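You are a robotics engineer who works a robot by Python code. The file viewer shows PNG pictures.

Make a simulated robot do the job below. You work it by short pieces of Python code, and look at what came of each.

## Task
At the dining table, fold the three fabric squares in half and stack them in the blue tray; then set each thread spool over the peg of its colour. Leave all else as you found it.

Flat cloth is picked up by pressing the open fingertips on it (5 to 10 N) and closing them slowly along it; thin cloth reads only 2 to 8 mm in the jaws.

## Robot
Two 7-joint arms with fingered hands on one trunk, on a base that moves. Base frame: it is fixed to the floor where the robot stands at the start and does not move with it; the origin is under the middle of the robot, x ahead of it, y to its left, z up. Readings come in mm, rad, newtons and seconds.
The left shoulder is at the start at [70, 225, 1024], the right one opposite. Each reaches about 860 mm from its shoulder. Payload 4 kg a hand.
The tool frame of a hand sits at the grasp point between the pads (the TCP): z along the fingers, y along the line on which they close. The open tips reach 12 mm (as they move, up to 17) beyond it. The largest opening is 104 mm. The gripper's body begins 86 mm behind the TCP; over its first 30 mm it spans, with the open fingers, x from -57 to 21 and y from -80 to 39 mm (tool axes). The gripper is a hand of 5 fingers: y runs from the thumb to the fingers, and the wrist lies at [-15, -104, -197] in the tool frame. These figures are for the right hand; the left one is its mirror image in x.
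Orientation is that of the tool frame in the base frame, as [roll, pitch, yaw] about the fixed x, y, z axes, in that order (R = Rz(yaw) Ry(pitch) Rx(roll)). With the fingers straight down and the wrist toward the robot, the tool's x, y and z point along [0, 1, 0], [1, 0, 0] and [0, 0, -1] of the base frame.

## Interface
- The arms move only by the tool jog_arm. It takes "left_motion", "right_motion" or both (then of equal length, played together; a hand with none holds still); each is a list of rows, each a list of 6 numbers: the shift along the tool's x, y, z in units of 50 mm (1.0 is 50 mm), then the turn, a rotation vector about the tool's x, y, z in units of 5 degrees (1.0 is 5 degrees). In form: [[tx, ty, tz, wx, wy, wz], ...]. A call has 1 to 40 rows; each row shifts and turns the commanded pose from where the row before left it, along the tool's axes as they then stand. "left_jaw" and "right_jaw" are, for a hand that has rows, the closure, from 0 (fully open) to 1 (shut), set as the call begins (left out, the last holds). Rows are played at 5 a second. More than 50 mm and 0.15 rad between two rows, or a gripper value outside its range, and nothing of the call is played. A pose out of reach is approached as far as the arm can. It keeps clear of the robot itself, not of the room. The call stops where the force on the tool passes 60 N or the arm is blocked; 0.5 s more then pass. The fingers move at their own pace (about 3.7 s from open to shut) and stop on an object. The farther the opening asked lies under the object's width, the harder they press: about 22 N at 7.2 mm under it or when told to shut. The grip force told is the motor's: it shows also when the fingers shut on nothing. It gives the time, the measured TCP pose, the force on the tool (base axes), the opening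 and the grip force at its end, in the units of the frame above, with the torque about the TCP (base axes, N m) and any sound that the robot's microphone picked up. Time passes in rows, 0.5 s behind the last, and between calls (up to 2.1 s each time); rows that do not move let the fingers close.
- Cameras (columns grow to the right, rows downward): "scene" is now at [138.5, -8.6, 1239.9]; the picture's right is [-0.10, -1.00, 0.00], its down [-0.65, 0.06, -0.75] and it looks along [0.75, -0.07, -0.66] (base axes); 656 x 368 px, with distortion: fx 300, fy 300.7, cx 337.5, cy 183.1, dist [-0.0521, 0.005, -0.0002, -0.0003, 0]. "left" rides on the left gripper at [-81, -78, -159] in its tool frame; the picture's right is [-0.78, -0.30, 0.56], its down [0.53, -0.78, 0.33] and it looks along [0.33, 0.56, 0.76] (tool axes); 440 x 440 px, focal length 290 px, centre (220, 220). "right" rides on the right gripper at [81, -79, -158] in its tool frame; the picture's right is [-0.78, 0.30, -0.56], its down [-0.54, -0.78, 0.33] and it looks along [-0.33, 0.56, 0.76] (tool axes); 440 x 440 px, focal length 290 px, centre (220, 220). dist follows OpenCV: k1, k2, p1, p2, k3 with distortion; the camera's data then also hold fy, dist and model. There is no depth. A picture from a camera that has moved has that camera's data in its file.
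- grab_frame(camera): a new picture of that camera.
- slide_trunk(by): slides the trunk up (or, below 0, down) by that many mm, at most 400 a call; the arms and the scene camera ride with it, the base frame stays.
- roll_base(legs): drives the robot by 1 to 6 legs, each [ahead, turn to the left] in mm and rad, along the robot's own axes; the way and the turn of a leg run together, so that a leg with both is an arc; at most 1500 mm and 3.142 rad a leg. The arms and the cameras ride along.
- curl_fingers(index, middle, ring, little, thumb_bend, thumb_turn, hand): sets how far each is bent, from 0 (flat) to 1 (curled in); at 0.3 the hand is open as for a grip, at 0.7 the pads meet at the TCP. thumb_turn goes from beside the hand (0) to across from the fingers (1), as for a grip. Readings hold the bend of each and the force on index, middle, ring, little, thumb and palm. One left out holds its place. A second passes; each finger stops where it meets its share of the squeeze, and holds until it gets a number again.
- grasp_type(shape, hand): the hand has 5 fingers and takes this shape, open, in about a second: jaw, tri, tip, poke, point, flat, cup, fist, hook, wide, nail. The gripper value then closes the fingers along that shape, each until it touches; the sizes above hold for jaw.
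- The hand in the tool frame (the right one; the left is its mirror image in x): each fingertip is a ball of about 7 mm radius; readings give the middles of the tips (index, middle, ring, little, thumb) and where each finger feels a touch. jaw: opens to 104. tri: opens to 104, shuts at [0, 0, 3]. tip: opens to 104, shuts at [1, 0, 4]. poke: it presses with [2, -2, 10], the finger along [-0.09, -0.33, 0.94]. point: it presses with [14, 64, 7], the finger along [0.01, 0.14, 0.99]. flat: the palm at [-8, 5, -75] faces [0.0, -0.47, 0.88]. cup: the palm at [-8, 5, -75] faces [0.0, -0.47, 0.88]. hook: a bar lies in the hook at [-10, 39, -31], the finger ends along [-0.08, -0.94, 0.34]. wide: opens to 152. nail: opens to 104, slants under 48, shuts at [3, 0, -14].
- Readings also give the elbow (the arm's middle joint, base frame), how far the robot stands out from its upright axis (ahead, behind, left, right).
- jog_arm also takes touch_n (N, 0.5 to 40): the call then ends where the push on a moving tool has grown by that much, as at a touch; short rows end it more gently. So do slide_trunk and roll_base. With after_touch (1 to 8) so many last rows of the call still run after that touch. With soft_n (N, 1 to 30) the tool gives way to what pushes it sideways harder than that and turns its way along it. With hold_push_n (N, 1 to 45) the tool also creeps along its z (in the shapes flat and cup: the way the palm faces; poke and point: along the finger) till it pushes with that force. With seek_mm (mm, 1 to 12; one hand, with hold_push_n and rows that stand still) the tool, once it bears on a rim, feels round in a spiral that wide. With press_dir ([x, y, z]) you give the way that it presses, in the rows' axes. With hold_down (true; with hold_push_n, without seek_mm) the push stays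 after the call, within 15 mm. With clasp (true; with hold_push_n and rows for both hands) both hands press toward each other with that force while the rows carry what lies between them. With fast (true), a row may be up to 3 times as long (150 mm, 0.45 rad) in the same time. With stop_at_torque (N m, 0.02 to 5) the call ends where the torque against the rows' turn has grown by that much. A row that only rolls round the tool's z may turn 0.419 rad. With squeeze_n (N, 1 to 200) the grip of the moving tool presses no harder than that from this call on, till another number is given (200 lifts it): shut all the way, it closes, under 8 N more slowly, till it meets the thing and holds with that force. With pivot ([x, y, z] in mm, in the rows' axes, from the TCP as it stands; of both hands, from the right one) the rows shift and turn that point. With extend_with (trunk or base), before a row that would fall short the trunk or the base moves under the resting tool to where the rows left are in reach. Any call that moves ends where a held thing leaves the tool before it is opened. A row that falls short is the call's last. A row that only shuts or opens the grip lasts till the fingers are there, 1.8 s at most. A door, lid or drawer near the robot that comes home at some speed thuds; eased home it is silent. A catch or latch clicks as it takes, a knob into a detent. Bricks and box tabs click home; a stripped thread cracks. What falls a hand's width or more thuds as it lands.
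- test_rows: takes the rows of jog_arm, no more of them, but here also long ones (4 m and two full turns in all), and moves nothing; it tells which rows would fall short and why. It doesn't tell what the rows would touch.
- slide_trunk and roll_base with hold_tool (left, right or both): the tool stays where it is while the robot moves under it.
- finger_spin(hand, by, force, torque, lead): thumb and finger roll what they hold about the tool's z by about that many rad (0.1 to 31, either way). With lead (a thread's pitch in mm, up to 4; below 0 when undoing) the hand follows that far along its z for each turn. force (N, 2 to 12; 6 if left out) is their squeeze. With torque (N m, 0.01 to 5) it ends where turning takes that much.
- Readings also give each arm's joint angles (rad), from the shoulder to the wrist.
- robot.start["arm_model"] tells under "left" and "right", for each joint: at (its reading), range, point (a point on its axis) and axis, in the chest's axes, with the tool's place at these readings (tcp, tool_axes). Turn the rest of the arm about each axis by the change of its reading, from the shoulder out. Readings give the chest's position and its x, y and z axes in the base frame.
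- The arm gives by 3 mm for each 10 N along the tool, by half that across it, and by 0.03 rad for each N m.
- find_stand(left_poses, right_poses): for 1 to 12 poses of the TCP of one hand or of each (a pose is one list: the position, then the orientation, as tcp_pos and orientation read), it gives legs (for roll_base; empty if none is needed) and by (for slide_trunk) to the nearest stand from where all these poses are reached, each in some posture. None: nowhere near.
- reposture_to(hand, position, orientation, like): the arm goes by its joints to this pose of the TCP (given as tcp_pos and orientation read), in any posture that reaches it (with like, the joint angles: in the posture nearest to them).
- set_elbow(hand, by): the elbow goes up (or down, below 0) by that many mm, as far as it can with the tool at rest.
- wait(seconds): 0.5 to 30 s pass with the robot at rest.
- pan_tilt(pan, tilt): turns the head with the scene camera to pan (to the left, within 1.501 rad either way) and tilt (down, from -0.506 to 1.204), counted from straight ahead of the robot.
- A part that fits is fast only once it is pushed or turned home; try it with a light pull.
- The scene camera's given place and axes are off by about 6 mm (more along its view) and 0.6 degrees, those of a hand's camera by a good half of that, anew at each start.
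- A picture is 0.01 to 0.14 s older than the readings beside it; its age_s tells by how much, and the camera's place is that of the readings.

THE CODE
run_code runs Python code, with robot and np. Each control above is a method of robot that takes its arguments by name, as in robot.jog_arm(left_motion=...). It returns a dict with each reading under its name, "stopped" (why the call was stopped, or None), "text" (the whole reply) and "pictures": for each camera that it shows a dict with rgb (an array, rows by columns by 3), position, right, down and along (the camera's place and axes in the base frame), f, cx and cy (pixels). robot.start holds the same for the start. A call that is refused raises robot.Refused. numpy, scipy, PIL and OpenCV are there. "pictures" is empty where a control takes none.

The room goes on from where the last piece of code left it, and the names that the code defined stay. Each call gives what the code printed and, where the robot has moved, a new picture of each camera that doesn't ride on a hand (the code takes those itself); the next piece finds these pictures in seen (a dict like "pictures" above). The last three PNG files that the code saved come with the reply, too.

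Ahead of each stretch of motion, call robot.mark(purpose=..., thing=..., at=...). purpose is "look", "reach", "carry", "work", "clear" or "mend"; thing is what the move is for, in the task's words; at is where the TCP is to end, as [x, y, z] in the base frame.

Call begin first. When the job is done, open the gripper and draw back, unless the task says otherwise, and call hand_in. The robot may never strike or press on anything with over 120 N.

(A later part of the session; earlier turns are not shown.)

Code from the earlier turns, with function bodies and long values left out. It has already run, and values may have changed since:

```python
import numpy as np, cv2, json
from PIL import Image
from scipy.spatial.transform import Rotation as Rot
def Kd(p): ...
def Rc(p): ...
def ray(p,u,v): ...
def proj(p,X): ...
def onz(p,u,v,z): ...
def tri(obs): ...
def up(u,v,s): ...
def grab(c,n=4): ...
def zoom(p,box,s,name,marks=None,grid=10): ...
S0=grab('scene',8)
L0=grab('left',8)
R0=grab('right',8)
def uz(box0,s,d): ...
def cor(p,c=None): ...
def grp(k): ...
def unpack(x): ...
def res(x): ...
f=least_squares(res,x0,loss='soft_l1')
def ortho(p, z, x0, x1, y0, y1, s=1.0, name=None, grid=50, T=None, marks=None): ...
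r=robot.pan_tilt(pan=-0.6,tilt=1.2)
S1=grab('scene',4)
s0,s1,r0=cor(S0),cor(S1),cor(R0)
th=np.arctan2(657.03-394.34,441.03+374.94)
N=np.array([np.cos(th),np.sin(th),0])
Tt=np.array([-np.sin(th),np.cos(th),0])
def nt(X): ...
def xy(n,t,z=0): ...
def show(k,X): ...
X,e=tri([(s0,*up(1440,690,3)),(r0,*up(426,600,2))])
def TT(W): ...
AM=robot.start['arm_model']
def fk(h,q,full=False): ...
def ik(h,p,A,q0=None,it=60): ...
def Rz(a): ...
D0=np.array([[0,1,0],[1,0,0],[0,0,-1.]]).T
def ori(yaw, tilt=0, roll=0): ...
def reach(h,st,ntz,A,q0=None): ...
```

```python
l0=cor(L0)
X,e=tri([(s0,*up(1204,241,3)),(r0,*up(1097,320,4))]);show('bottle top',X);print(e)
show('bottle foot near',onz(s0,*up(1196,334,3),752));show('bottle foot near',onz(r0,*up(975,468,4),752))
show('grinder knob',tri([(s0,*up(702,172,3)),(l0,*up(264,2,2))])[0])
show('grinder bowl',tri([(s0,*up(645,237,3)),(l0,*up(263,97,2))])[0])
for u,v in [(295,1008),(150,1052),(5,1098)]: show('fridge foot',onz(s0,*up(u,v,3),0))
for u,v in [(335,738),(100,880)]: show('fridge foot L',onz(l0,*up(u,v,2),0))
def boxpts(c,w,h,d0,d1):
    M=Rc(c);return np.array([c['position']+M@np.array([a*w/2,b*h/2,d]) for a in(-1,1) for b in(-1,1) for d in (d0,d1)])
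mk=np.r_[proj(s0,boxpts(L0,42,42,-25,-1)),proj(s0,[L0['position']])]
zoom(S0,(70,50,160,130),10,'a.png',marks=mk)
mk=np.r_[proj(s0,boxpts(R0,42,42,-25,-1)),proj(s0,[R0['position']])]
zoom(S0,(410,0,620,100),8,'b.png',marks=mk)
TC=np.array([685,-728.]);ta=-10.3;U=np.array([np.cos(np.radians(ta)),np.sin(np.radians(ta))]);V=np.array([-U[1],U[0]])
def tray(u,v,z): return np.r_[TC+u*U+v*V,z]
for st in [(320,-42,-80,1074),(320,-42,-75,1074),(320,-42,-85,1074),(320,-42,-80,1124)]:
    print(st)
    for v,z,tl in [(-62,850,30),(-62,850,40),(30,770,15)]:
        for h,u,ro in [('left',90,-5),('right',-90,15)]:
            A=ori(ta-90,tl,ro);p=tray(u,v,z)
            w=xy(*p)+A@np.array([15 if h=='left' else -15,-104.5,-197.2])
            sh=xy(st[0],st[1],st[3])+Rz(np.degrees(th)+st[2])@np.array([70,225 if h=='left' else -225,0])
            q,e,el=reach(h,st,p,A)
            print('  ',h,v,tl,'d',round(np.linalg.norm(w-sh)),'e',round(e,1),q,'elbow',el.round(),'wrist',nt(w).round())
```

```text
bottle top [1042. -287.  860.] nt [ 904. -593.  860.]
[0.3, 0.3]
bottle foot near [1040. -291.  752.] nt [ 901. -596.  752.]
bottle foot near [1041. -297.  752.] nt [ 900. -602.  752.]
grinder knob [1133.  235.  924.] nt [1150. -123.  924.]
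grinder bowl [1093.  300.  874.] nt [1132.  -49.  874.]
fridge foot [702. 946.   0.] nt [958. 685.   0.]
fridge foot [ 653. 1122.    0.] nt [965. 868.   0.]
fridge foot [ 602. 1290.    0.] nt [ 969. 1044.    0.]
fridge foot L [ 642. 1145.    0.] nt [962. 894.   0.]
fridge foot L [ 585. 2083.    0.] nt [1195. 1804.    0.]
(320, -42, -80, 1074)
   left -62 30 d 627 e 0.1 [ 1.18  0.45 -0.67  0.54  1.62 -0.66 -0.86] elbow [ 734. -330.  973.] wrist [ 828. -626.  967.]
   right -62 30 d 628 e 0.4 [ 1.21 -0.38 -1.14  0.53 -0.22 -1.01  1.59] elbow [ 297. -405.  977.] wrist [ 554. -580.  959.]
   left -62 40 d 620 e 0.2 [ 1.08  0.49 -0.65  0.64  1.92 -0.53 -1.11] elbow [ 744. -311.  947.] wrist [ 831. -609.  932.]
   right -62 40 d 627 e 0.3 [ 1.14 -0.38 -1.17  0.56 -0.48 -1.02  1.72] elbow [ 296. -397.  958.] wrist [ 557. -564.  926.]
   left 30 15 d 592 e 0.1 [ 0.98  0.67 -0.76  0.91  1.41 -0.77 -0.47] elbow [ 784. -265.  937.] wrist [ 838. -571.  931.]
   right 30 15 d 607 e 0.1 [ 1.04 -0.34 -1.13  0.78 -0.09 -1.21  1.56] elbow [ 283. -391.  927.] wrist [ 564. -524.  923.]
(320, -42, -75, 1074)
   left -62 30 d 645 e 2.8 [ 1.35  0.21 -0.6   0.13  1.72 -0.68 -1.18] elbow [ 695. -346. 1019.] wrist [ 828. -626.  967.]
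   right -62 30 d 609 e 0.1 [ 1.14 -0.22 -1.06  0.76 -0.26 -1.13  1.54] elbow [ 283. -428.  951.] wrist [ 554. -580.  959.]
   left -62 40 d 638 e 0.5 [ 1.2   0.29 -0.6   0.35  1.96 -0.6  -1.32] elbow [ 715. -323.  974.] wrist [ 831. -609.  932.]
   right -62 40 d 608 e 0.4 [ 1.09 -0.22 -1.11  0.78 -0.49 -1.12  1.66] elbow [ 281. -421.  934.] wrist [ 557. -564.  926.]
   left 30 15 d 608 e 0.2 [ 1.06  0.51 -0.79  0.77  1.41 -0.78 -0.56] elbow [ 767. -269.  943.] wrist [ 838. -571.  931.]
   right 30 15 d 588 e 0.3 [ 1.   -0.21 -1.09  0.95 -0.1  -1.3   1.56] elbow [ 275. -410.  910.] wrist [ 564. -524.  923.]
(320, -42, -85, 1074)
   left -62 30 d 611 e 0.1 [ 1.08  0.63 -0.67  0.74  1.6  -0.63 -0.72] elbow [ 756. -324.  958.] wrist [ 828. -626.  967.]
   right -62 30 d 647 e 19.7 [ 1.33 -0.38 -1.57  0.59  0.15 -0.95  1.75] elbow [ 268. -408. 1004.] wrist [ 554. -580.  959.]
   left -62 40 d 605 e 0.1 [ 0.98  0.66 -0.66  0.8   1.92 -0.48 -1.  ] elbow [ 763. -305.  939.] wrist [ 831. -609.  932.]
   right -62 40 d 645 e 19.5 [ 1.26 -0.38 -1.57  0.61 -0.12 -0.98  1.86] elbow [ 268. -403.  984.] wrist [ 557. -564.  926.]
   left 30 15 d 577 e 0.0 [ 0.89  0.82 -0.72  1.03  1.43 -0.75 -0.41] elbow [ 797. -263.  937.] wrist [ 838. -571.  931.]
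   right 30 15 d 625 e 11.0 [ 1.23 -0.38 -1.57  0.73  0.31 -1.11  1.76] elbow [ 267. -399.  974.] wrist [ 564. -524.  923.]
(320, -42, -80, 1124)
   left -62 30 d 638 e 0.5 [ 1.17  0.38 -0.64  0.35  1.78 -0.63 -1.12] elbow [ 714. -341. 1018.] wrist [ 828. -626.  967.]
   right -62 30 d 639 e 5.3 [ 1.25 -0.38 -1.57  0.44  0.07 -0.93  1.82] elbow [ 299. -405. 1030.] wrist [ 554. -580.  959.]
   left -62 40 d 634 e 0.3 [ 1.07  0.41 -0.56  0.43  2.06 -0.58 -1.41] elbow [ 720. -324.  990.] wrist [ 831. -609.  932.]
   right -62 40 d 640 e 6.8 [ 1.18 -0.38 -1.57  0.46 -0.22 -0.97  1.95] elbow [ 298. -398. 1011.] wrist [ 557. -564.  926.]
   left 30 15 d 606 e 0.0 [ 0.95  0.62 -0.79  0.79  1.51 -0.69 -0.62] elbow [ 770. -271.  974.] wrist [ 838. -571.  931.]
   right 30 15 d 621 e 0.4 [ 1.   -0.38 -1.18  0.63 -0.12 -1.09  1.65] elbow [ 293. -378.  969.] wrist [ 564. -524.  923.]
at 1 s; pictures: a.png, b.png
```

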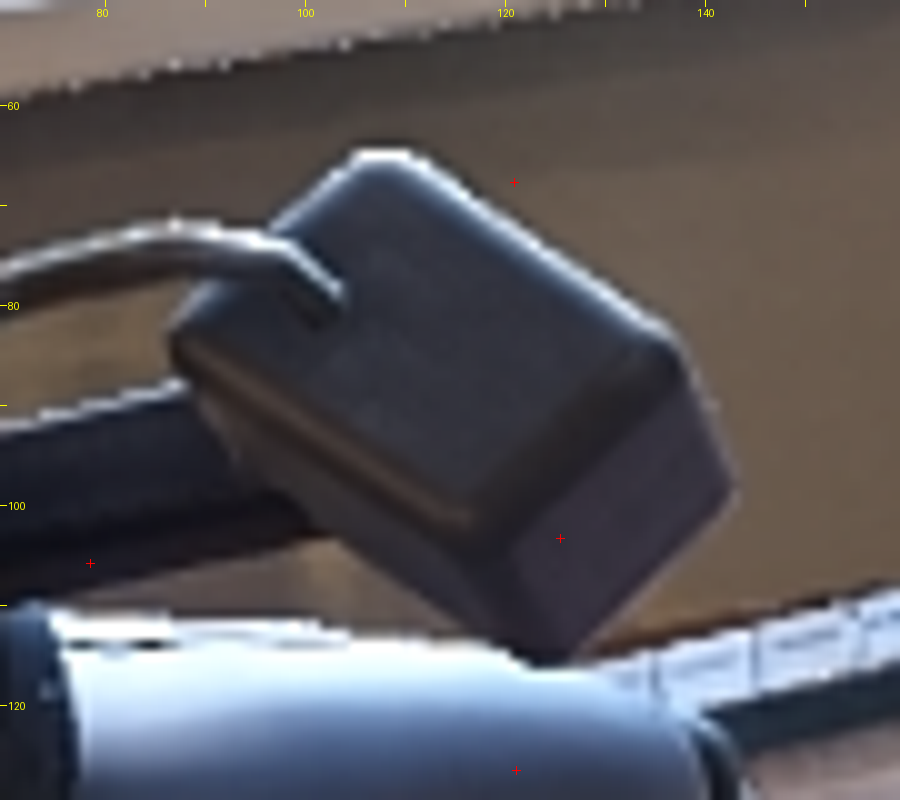

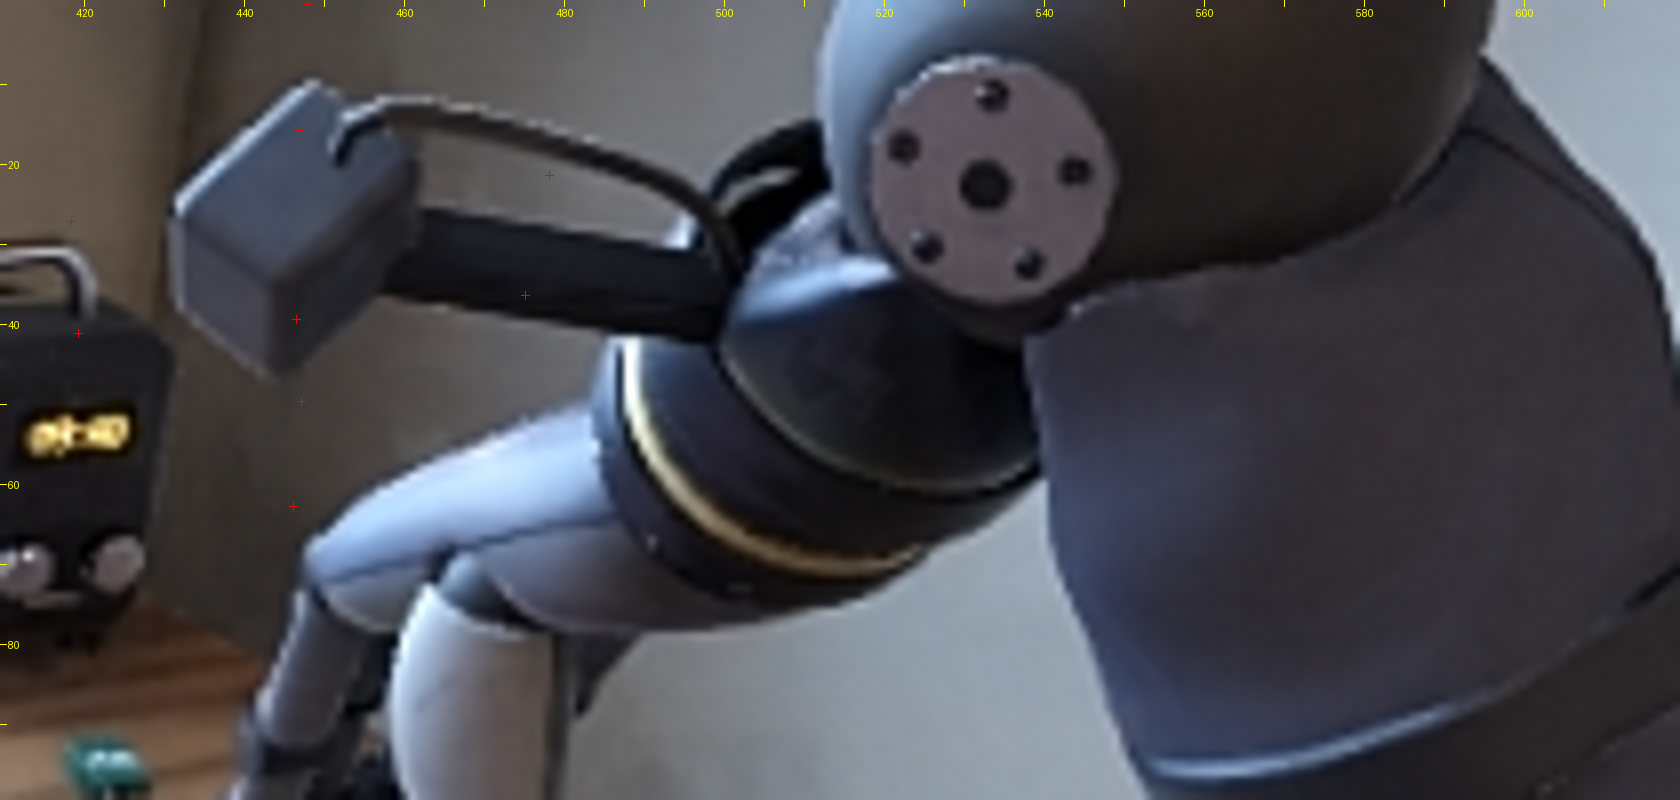

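```python
from scipy.spatial.transform import Slerp
from scipy.ndimage import gaussian_filter1d
ST=dict(r)
def upd(r):
    global ST
    ST={**ST,**{k:v for k,v in r.items() if k!='pictures'}}; return r
def pose(h): return np.array(ST[h+'_tcp_pos'],float),Rot.from_euler('xyz',ST[h+'_orientation']).as_matrix()
def torows(ps):
    return [list(map(float,np.r_[a[1].T@(b[0]-a[0])/50,np.degrees(Rot.from_matrix(a[1].T@b[1]).as_rotvec())/5])) for a,b in zip(ps[:-1],ps[1:])]
def plan(W,v=32,w=6,smooth=.9,start=None,ease=True):
    # W: {hand:[(pos,R),...]} equal counts; v mm a row (number or per leg), w deg a row
    W={h:[pose(h) if start is None else start[h]]+list(x) for h,x in W.items()}
    m=len(next(iter(W.values())))-1; vs=np.broadcast_to(v,(m,))
    T=[0]
    for i in range(m):
        T.append(T[-1]+max(.05,max(max(np.linalg.norm(x[i+1][0]-x[i][0])/vs[i],np.degrees(Rot.from_matrix(x[i][1].T@x[i+1][1]).magnitude())/w) for x in W.values())))
    pad=smooth*2 if ease else 0
    n=int(np.ceil(T[-1]+pad)); td=np.linspace(-pad/2-4,T[-1]+pad/2+4,1200); dt=td[1]-td[0]; out={}
    ts=np.linspace(-pad/2,T[-1]+pad/2,n+1)
    for h,x in W.items():
        tc=np.clip(td,0,T[-1]); Pp=np.stack([np.interp(tc,T,[a[0][k] for a in x]) for k in range(3)],1)
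        Q=Slerp(T,Rot.from_matrix([a[1] for a in x]))(tc).as_quat()
        for i in range(1,len(Q)):
            if Q[i]@Q[i-1]<0: Q[i]*=-1
        if ease and smooth>0: Pp=gaussian_filter1d(Pp,smooth*.7/dt,axis=0,mode='nearest');Q=gaussian_filter1d(Q,smooth*.7/dt,axis=0,mode='nearest')
        ps=[(np.array([np.interp(t,td,Pp[:,k]) for k in range(3)]),Rot.from_quat([np.interp(t,td,Q[:,k]) for k in range(4)]).as_matrix()) for t in ts]
        ps[0]=x[0];ps[-1]=x[-1]; out[h]=ps
    return out
def rowsof(pl): return {h+'_motion':torows(ps) for h,ps in pl.items()}
def brief(r,hs=('left','right')):
    print('t',r['time'],'stopped',r['stopped'],'chest',r['chest position'],'base',r['robot x, y, heading'])
    for h in hs:
        print(' ',h,'nt',nt(r[h+'_tcp_pos']).round(1),'F',r[h+'_wrist_force'],'w',r[h+'_gripper_width'],'g',r[h+'_gripper_force'],'ff',r[h+'_finger forces'],'elb',nt(r[h+'_elbow']),'q',r[h+'_joint angles'])
    known=set(robot.start.keys())
    for l in r['text'].split('\n'):
        if l.split(':')[0] not in known: print('  >',l)
def go(W,v=32,w=6,smooth=.9,ease=True,quiet=False,**kw):
    rw=rowsof(plan(W,v,w,smooth,ease=ease)); n=len(next(iter(rw.values())))
    for i in range(0,n,40):
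        r=upd(robot.jog_arm(**{k:x[i:i+40] for k,x in rw.items()},**kw))
        if r['stopped']: break
    if not quiet: brief(r,list(W))
    return r
def P_(n,t,z,yaw,tilt=0,roll=0): return xy(n,t,z),ori(yaw,tilt,roll)
def emu(st,ps):
    # pose seen from stand st, put into the present stand
    n,t,hd,cz=st;B=Rz(np.degrees(th)+hd);o=xy(n,t,cz)
    x,y,a=ST['robot x, y, heading'];B0=Rz(np.degrees(a));o0=np.array([x,y,ST['chest position'][2]])
    return B0@B.T@(ps[0]-o)+o0,B0@B.T@ps[1]
def dry(Wp):
    r=robot.test_rows(**{h+'_motion':torows([pose(h)]+x) for h,x in Wp.items()}); print(r['text']); return r
def pairT(v,z,tl,rl=-6,rr=12,g=90,u0=0): return {'left':P_(*tray(u0+g,v,z),ta-90,tl,rl),'right':P_(*tray(u0-g,v,z),ta-90,tl,rr)}
def pairC(c,z,yaw=0,tl=0,rl=-9,rr=9,g=90):
    a=np.radians(yaw);l=np.array([-np.sin(a),np.cos(a)])
    return {'left':P_(*(np.array(c)+g*l),z,yaw,tl,rl),'right':P_(*(np.array(c)-g*l),z,yaw,tl,rr)}
def seq(items): return {h:[emu(st,p[h]) if st is not None else p[h] for st,p in items] for h in('left','right')}
cz=1064
for c,hd,yw in [((657,-132),0,0),((657,157),20,0),((657,-415),-79,-90)]:
    sp=(325,-42,hd,cz);sT=(325,-42,-79,cz)
    print(c)
    r_=dry(seq([(sp,pairC(c,850,yw)),(sp,pairC(c,768,yw)),(sp,pairC(c,920,yw)),(sT,pairT(100,920,20)),(sT,pairT(-62,880,32)),(sT,pairT(-62,845,32)),(sT,pairT(25,772,20))]))
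print(r_.keys())
```

```text
(657, -132)
left hand would fall short: row 1, 2 (row 1: joint 4 at its end (1 is at the shoulder); short by 135.0 mm and 0.07 rad; another posture of the arm reaches the last pose; with extend_with the robot looks for a place from which the rows are in reach)
right hand would fall short: row 1, 2, 3, 4 (row 1: joint 4 at its end (1 is at the shoulder); short by 98.0 mm and 0.07 rad; another posture of the arm reaches the last pose; with extend_with the robot looks for a place from which the rows are in reach)
left fingertips at the last pose, as now bent (base frame): [[801.0, 290.0, 750.0], [808.0, 305.0, 748.0], [815.0, 321.0, 750.0], [813.0, 340.0, 765.0], [700.0, 336.0, 710.0]]
right fingertips at the last pose, as now bent (base frame): [[739.0, 134.0, 750.0], [735.0, 118.0, 746.0], [729.0, 102.0, 746.0], [715.0, 87.0, 760.0], [634.0, 168.0, 710.0]]
(657, 157)
every row is in reach
left fingertips at the last pose, as now bent (base frame): [[801.0, 290.0, 750.0], [808.0, 305.0, 748.0], [815.0, 321.0, 750.0], [813.0, 340.0, 765.0], [700.0, 336.0, 710.0]]
right fingertips at the last pose, as now bent (base frame): [[739.0, 134.0, 750.0], [735.0, 118.0, 746.0], [729.0, 102.0, 746.0], [715.0, 87.0, 760.0], [634.0, 169.0, 710.0]]
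(657, -415)
every row is in reach
left fingertips at the last pose, as now bent (base frame): [[801.0, 290.0, 750.0], [808.0, 305.0, 748.0], [815.0, 321.0, 750.0], [813.0, 340.0, 765.0], [700.0, 336.0, 710.0]]
right fingertips at the last pose, as now bent (base frame): [[739.0, 134.0, 750.0], [735.0, 118.0, 746.0], [729.0, 102.0, 746.0], [715.0, 87.0, 760.0], [634.0, 168.0, 710.0]]
dict_keys(['stopped', 'text', 'every row is in reach', 'left fingertips at the last pose, as now bent (base frame)', 'right fingertips at the last pose, as now bent (base frame)', 'pictures'])
at 1 s; pictures: scene
```

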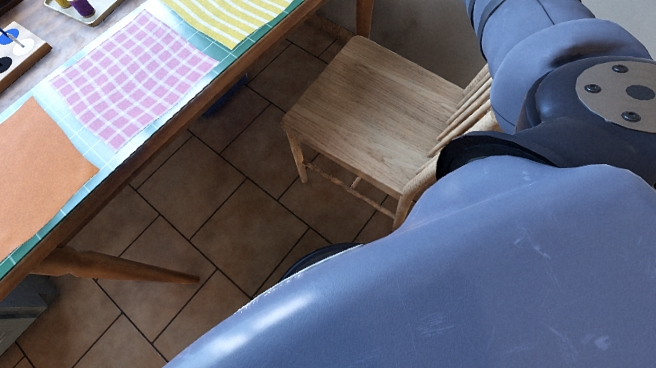

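```python
def dry(Wp):
    r=robot.test_rows(**{h+'_motion':torows([pose(h)]+x) for h,x in Wp.items()}); print('   ',[l for l in r['text'].split('\n') if 'fingertips' not in l]); return r
c=(657,-132)
for sp in [(325,-42,-14,1064),(325,-42,-20,1064),(230,-25,-12,1024),(200,-20,-12,1024),(200,-20,-12,1064)]:
    print(sp);dry(seq([(sp,pairC(c,850,0)),(sp,pairC(c,768,0)),(sp,pairC(c,920,0))]))
sp=(200,-20,-12,1064)
for g,ro in [(90,0),(90,4),(100,0),(80,9),(70,9),(50,0)]:
    print(g,ro);dry(seq([(sp,pairC(c,850,0,0,-ro,ro,g)),(sp,pairC(c,768,0,0,-ro,ro,g))]))
for sT in [(325,-42,-79,1064),(315,-42,-79,1064),(305,-42,-79,1044),(325,-30,-79,1064),(325,-42,-76,1064),(325,-42,-82,1064)]:
    print(sT);dry(seq([(sT,pairT(100,920,20)),(sT,pairT(-62,880,32)),(sT,pairT(-62,845,32)),(sT,pairT(25,772,20))]))
```

```text
(325, -42, -14, 1064)
    ['left hand would fall short: row 1, 2, 3 (row 1: joint 4 at its end (1 is at the shoulder); short by 151.0 mm and 0.175 rad; the last pose is in reach with the trunk moved by -100.0 mm; with extend_with the robot looks for a place from which the rows are in reach)', 'right hand would fall short: row 1, 2, 3 (row 1: joint 4 at its end (1 is at the shoulder); short by 46.0 mm and 0.035 rad; the last pose is in reach with the trunk moved by -50.0 mm; with extend_with the robot looks for a place from which the rows are in reach)']
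(325, -42, -20, 1064)
    ['left hand would fall short: row 1, 2, 3 (row 1: joint 4 at its end (1 is at the shoulder); short by 152.0 mm and 0.244 rad; the last pose is in reach with the trunk moved by -150.0 mm; with extend_with the robot looks for a place from which the rows are in reach)']
(230, -25, -12, 1024)
    ['every row is in reach']
(200, -20, -12, 1024)
    ['every row is in reach']
(200, -20, -12, 1064)
    ['every row is in reach']
90 0
    ['every row is in reach']
90 4
    ['every row is in reach']
100 0
    ['every row is in reach']
80 9
    ['every row is in reach']
70 9
    ['every row is in reach']
50 0
    ['every row is in reach']
(325, -42, -79, 1064)
    ['every row is in reach']
(315, -42, -79, 1064)
    ["right hand would fall short: row 3 (row 3: the arm would meet the robot's body; short by 29.0 mm and 0.0 rad; another posture of the arm reaches the last pose; with extend_with the robot looks for a place from which the rows are in reach)"]
(305, -42, -79, 1044)
    ["right hand would fall short: row 2, 3, 4 (row 2: the arm would meet the robot's body; short by 21.0 mm and 0.017 rad; the last pose is in reach with the trunk moved by -50.0 mm; with extend_with the robot looks for a place from which the rows are in reach)"]
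(325, -30, -79, 1064)
    ["right hand would fall short: row 3 (row 3: the arm would meet the robot's body; short by 15.0 mm and 0.0 rad; another posture of the arm reaches the last pose; with extend_with the robot looks for a place from which the rows are in reach)"]
(325, -42, -76, 1064)
    ['every row is in reach']
(325, -42, -82, 1064)
    ["right hand would fall short: row 2, 3, 4 (row 2: the arm would meet the robot's body; short by 27.0 mm and 0.035 rad; the last pose is in reach with the trunk moved by -50.0 mm; with extend_with the robot looks for a place from which the rows are in reach)"]
at 1 s; pictures: scene
```

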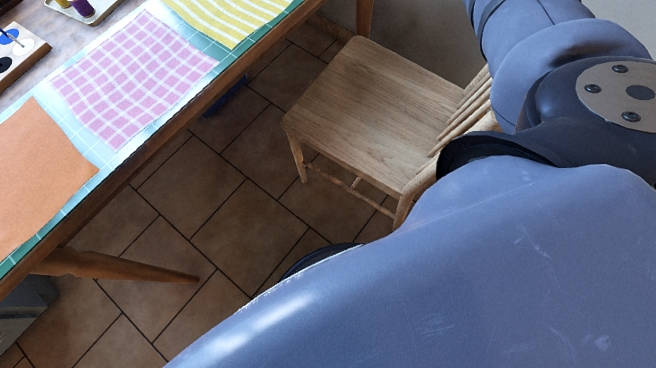

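```python
robot.mark(purpose='reach',thing='pink fabric square',at=[float(x) for x in xy(657,-132,850)])
upd(robot.pan_tilt(pan=-0.06,tilt=0.85))
upd(robot.slide_trunk(by=30))
r=upd(robot.roll_base(legs=[[60,0.22],[140,-0.04]]));brief(r)
def base(): 
    x,y,a=ST['robot x, y, heading'];return np.r_[nt([x,y]),np.degrees(a-th)]
print(base())
S2=grab('scene',6);L2=grab('left',6);R2=grab('right',6)
ortho(S2,755,450,1250,-950,420,1.3,'a.png',T=TT)
Image.fromarray(np.hstack([L2['rgb'],R2['rgb']])).resize((1760,880),Image.BICUBIC).save('b.png')
```

```text
t 6.2 stopped None chest [195.7, 34.6, 1052.0] base [192.6, 30.9, 0.18]
  left nt [ 658.5  128.6 1008.9] F [-1.1, 0.9, -1.0] w 103.7 g 0.0 ff [0.1, 0.0, 0.1, 0.1, 0.1, 0.0] elb [ 543.28  401.85 1016.  ] q [1.335, 0.876, -0.663, 2.278, 1.246, -2.009, 1.08]
  right nt [ 719.2 -341.4 1009.8] F [0.3, -1.6, -0.2] w 103.7 g 0.1 ff [0.1, 0.0, 0.0, 0.0, 0.1, 0.1] elb [ 460.76 -490.81  981.  ] q [1.232, 0.682, -0.553, 1.855, 0.916, -1.946, 0.656]
[192.8  -29.61  -7.53]
at 6 s; pictures: scene, a.png, b.png
```

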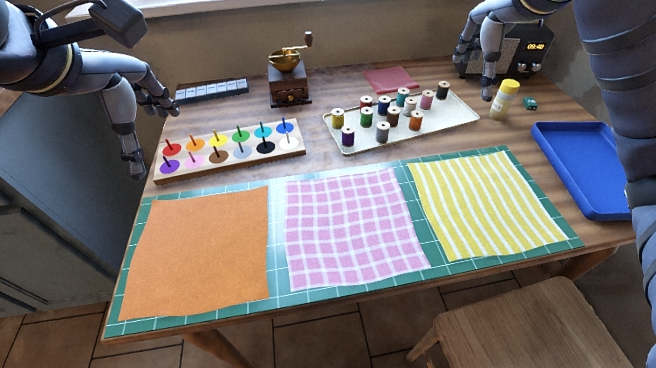

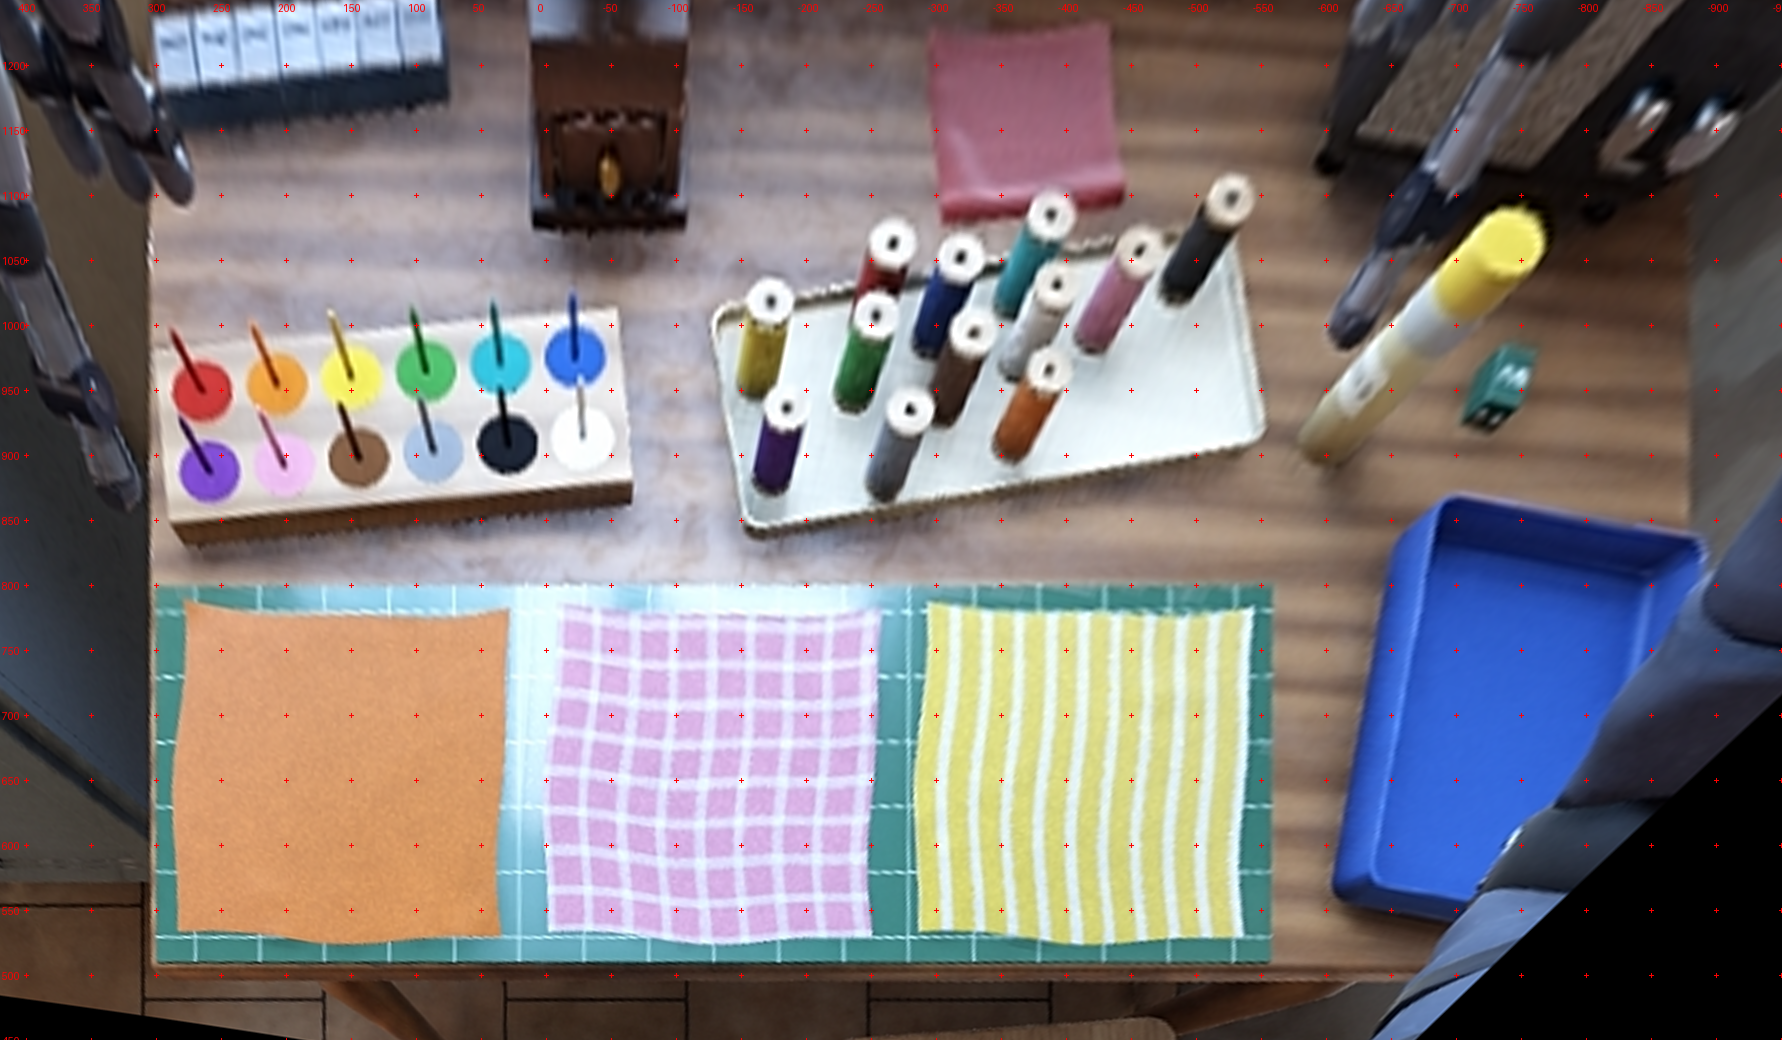

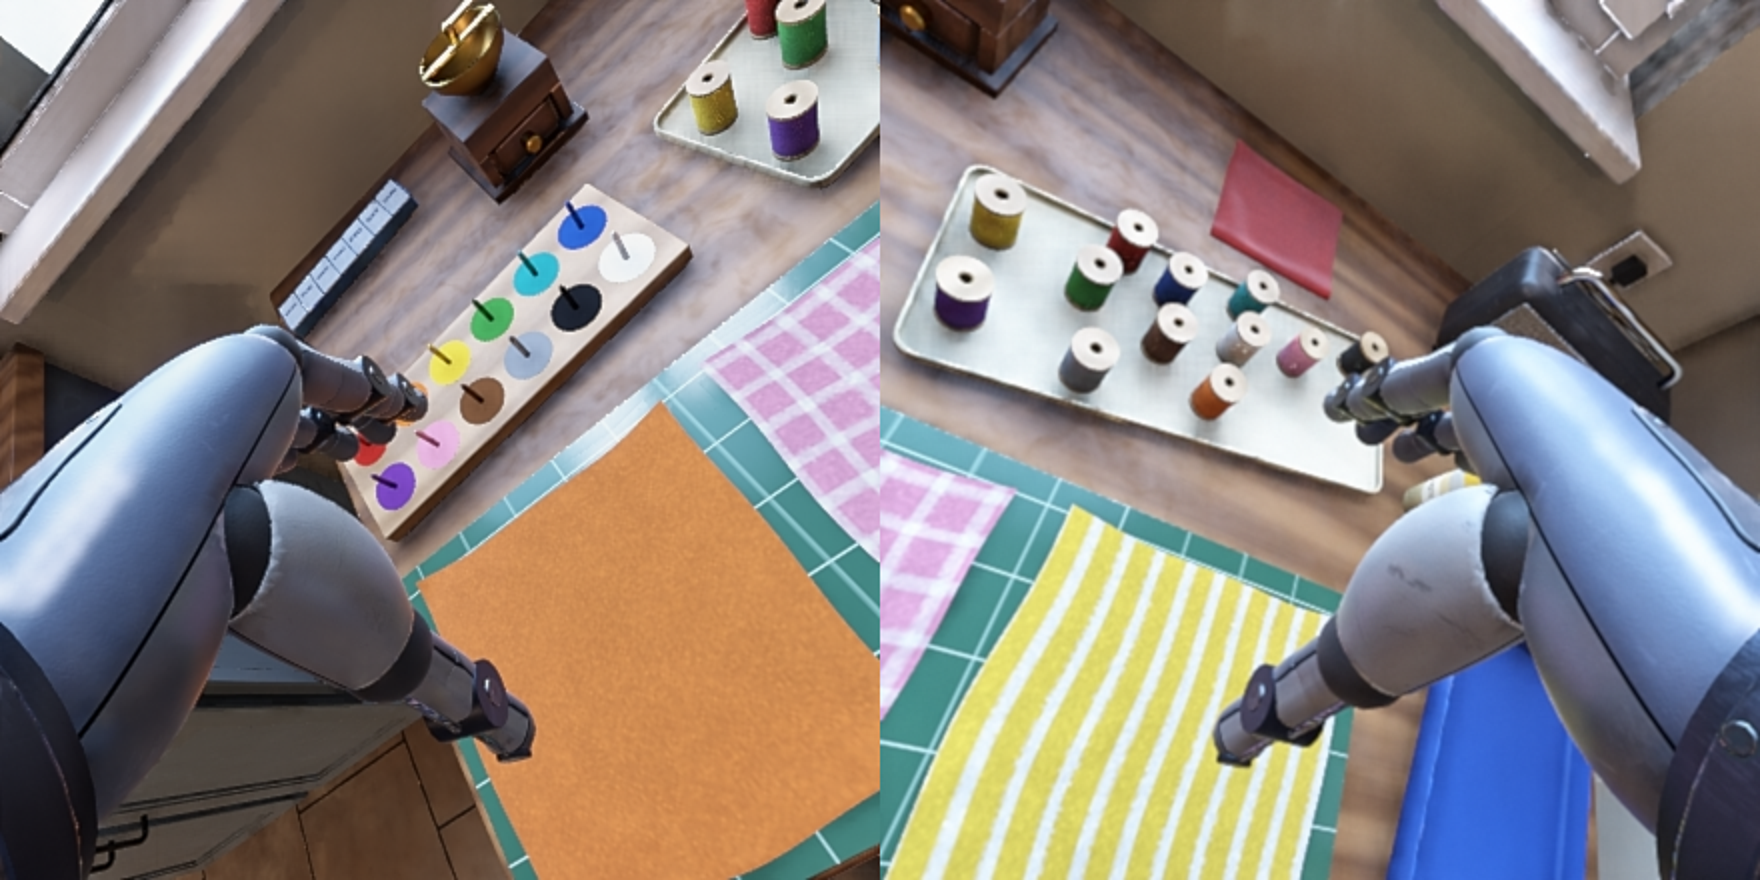

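```python
def cat(*ps): return {h:[p[h] for p in ps] for h in ps[0]}
c=(656,-129)
W=cat(pairC(c,870,0,1.5,g=100),pairC(c,785,0,1.5,g=88))
dry(W)
robot.mark(purpose='reach',thing='pink fabric square',at=[float(x) for x in W['right'][-1][0]])
r=go(W,v=[36,24])
L3=grab('left',4);R3=grab('right',4);S3=grab('scene',4)
Image.fromarray(np.hstack([L3['rgb'],R3['rgb']])).resize((1760,880),Image.BICUBIC).save('b.png')
zoom(S3,(130,60,530,368),3,'a.png',grid=20)
```

```text
['every row is in reach']
t 9.1 stopped None chest [194.3, 34.4, 1051.2] base [192.5, 30.8, 0.182]
  left nt [654.9 -40.2 785.5] F [-1.9, 1.4, 0.3] w 103.7 g 0.0 ff [0.1, 0.0, 0.1, 0.1, 0.0, 0.0] elb [577.41 312.07 936.  ] q [1.148, 0.567, -1.417, 2.227, 0.548, -1.665, 1.7]
  right nt [ 654.7 -216.9  786. ] F [-0.6, -0.7, 1.1] w 103.7 g 0.1 ff [0.0, 0.0, 0.1, 0.0, 0.0, 0.0] elb [ 376.13 -502.44  878.  ] q [0.724, 0.789, -0.866, 2.229, 0.635, -1.435, 1.018]
  > left joints allow a turn about the tool's z of: [4.538, -1.222]
  > right joints allow a turn about the tool's z of: [1.745, -4.014]
at 9 s; pictures: scene, b.png, a.png
```

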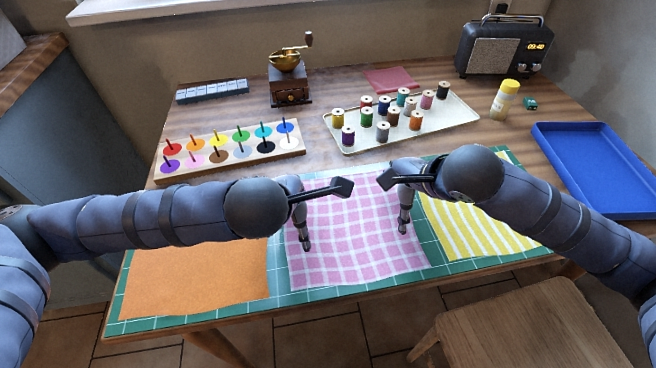

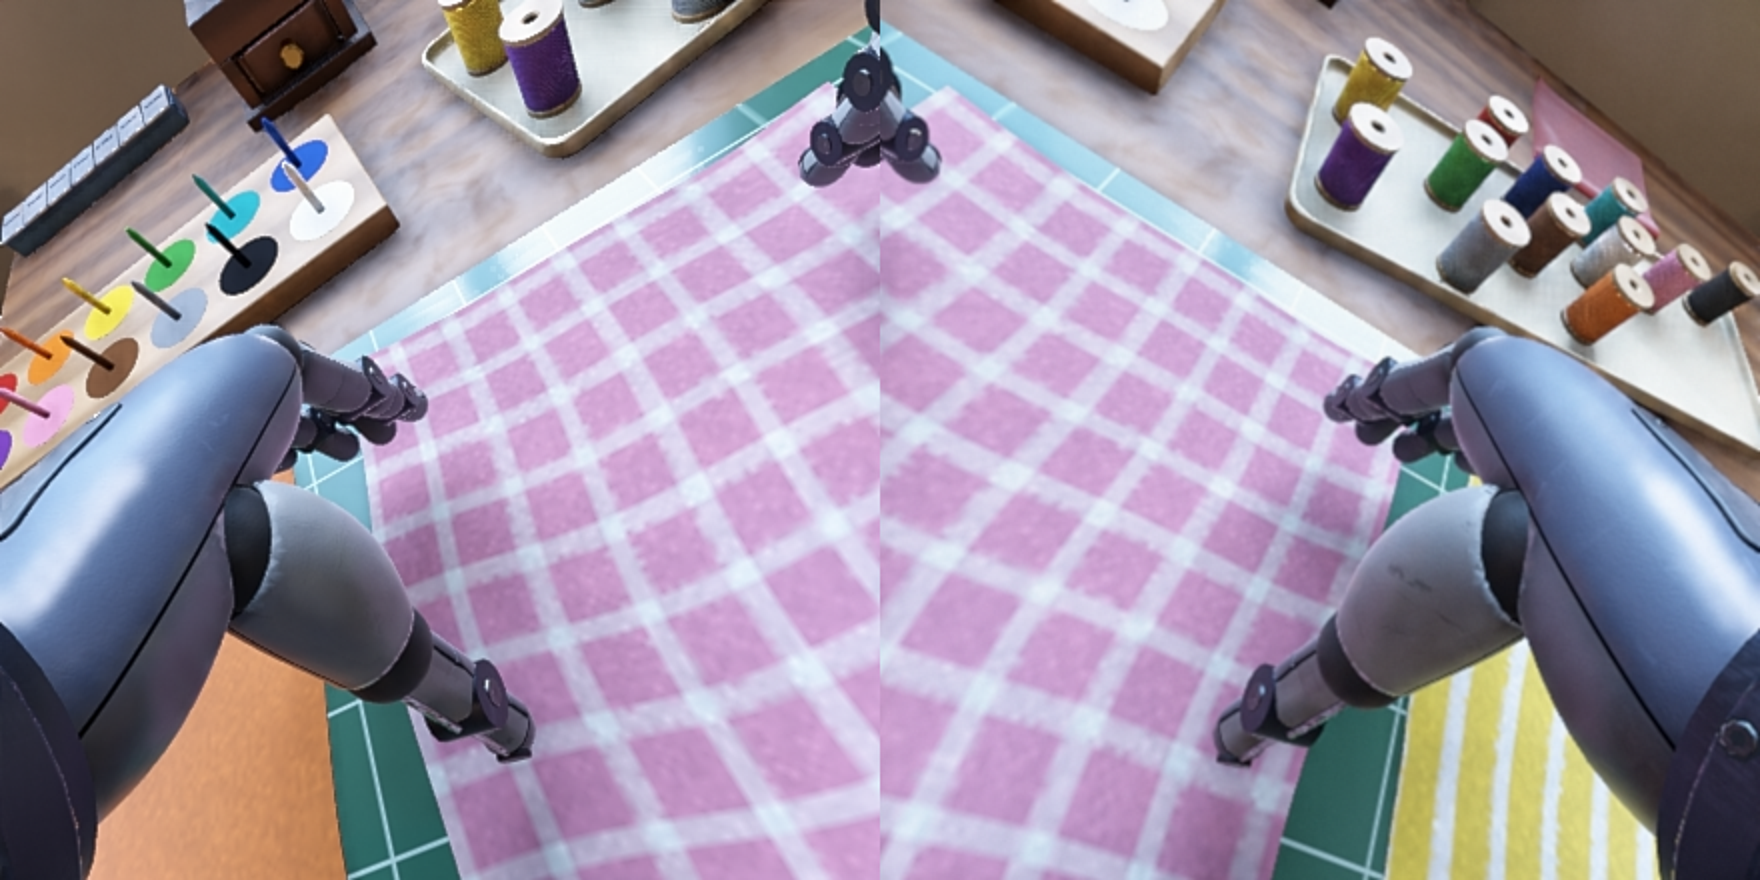

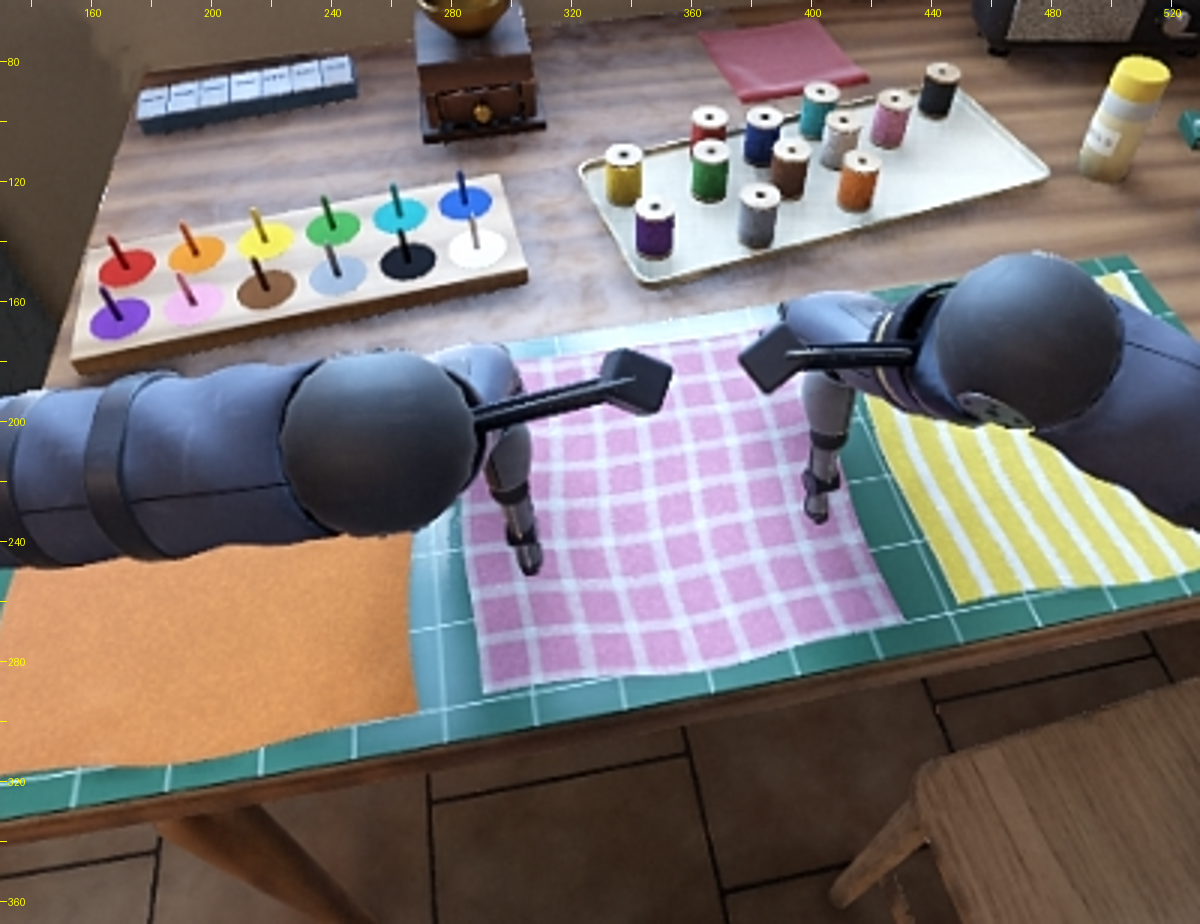

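```python
def tips(h):
    p,A=pose(h);return np.array([nt(p+A@np.array(t)) for t in ST[h+'_fingertips']])
a=ortho(L3,756,560,830,-300,40,2.4,None,T=TT,grid=20,marks=tips('left'));b=ortho(R3,756,560,830,-300,40,2.4,None,T=TT,grid=20,marks=tips('right'))
Image.fromarray(np.hstack([np.array(a),np.array(b)])).save('a.png')
Z6=[0.]*6
robot.mark(purpose='reach',thing='pink fabric square',at=[float(x) for x in xy(656,-215,768)])
r=upd(robot.jog_arm(left_motion=[Z6]*10,right_motion=[Z6]*10,hold_push_n=7));brief(r)
print(tips('left'),tips('right'))
```

```text
t 11.4 stopped None chest [193.7, 34.3, 1051.3] base [192.5, 30.8, 0.182]
  left nt [655.6 -43.9 766. ] F [-2.4, 2.8, 6.7] w 103.4 g 0.1 ff [0.0, 3.2, 0.2, 0.1, 0.0, 0.1] elb [573.64 310.13 925.  ] q [1.11, 0.559, -1.449, 2.199, 0.483, -1.635, 1.707]
  right nt [ 655.2 -214.4  770.8] F [-1.0, -0.8, 0.8] w 103.7 g 0.0 ff [0.0, 0.0, 0.1, 0.1, 0.1, 0.0] elb [ 371.67 -499.95  871.  ] q [0.695, 0.78, -0.883, 2.211, 0.593, -1.405, 1.019]
  > left_mean force: [-1.66, 1.62, 1.74]
  > left_touch: [-, [15.5, 62.8, 10.6], -, -, -]
  > right_mean force: [-0.51, -0.49, 0.95]
  > left joints allow a turn about the tool's z of: [1.396, -1.222]
  > right joints allow a turn about the tool's z of: [1.745, -4.014]
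[[713.51 -50.78 766.42]
 [714.71 -33.58 763.19]
 [714.89 -16.4  762.97]
 [711.34   1.23 780.59]
 [596.67 -44.61 762.61]] [[ 713.89 -208.18  770.32]
 [ 714.8  -225.49  767.08]
 [ 713.78 -241.72  768.72]
 [ 711.46 -260.27  784.13]
 [ 595.89 -213.18  767.55]]
at 11 s; pictures: scene, a.png
```

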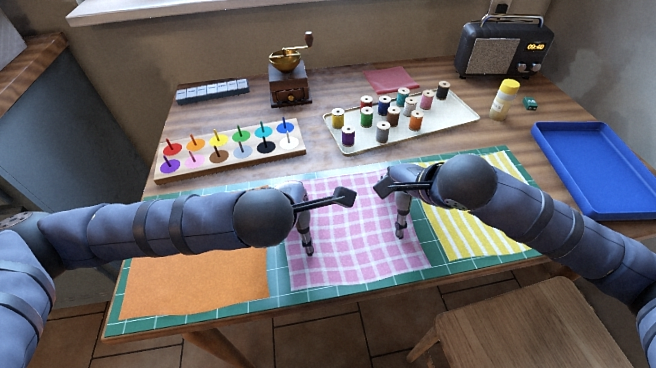

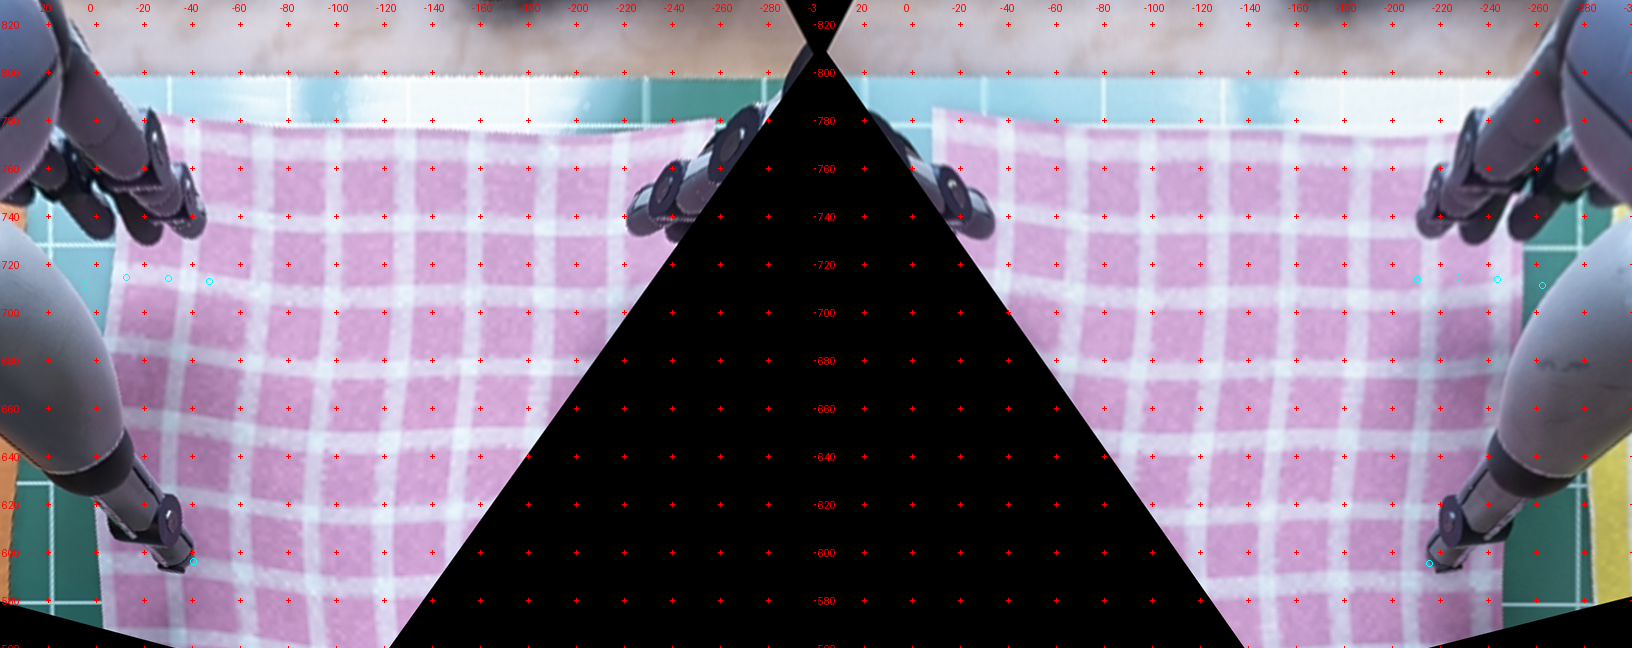

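```python
r=upd(robot.jog_arm(left_motion=[[0,0,0,-.2,0,0]]+[Z6]*6,right_motion=[[0,0,.07,-.2,0,0]]+[Z6]*6,hold_push_n=7));brief(r)
print(tips('left'),tips('right'))
```

```text
t 13.3 stopped None chest [193.4, 34.3, 1051.3] base [192.5, 30.8, 0.182]
  left nt [655.8 -44.  765.9] F [-1.6, 2.4, 5.8] w 104.0 g 0.0 ff [0.1, 0.5, 0.0, 0.0, 0.3, 0.1] elb [573.64 310.13 924.  ] q [1.108, 0.559, -1.45, 2.201, 0.475, -1.635, 1.71]
  right nt [ 655.1 -213.6  766. ] F [0.9, -2.0, 5.6] w 97.6 g 0.1 ff [0.0, 0.0, 0.1, 0.1, 0.3, 0.0] elb [ 367.25 -500.63  868.  ] q [0.672, 0.787, -0.887, 2.215, 0.564, -1.375, 1.023]
  > left_mean force: [-1.45, 2.53, 6.11]
  > left_touch: [-, [15.0, 62.3, 11.3], -, -, -]
  > right_mean force: [0.82, -1.24, 5.33]
  > right_touch: [-, -, -, -, [-0.3, -61.4, 7.9]]
  > left joints allow a turn about the tool's z of: [1.396, -1.222]
  > right joints allow a turn about the tool's z of: [1.745, -4.014]
[[713.7  -50.85 766.61]
 [714.91 -33.66 763.36]
 [715.1  -16.47 763.11]
 [711.47   1.19 780.67]
 [596.1  -44.98 761.53]] [[ 713.8  -207.28  766.53]
 [ 714.81 -224.57  763.23]
 [ 713.8  -240.81  764.76]
 [ 711.26 -259.44  780.04]
 [ 593.55 -212.87  762.41]]
at 13 s; pictures: scene
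```

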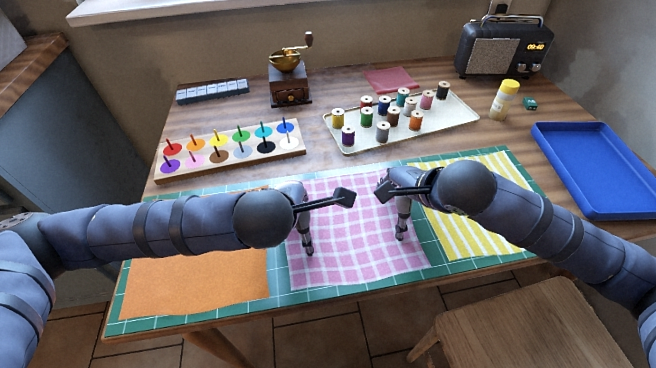

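```python
robot.mark(purpose='work',thing='pink fabric square',at=[float(x) for x in xy(656,-214,767)])
r=upd(robot.jog_arm(left_motion=[Z6]*20,right_motion=[Z6]*20,left_jaw=1,right_jaw=1,hold_push_n=7));brief(r)
print(tips('left'),tips('right'))
def look(box=(130,60,530,368),s=3):
    global Lc,Rc_,Sc
    Lc=grab('left',3);Rc_=grab('right',3);Sc=grab('scene',3)
    Image.fromarray(np.hstack([Lc['rgb'],Rc_['rgb']])).resize((1760,880),Image.BICUBIC).save('b.png')
    zoom(Sc,box,s,'a.png',grid=20)
look()
```

```text
t 22.2 stopped None chest [192.8, 34.2, 1051.3] base [192.5, 30.8, 0.182]
  left nt [656.1 -44.9 765.4] F [0.1, 1.3, 8.0] w 7.5 g 22.1 ff [0.0, 0.8, 0.1, 0.0, 0.1, 0.0] elb [573.33 309.18 922.  ] q [1.101, 0.555, -1.45, 2.199, 0.459, -1.637, 1.707]
  right nt [ 654.9 -212.6  766.6] F [-1.7, 2.1, 7.7] w 2.0 g 22.0 ff [0.1, 0.0, 0.0, 0.1, 0.1, 0.1] elb [ 367.25 -500.63  868.  ] q [0.67, 0.784, -0.885, 2.217, 0.56, -1.375, 1.023]
  > left_mean force: [0.65, 0.92, 6.84]
  > left_touch: [-, [14.5, 8.9, 8.6], -, -, -]
  > right_mean force: [-2.17, 1.53, 6.77]
  > left joints allow a turn about the tool's z of: [1.396, -1.222]
  > right joints allow a turn about the tool's z of: [1.745, -4.014]
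[[649.72 -49.92 764.87]
 [668.36 -33.64 764.3 ]
 [669.24 -17.83 762.5 ]
 [657.88  -1.61 770.86]
 [642.99 -43.05 763.21]] [[ 643.33 -207.99  769.09]
 [ 652.31 -223.27  764.78]
 [ 668.23 -239.33  763.74]
 [ 656.55 -257.21  772.08]
 [ 637.58 -212.11  763.59]]
at 22 s; pictures: scene, b.png, a.png
```

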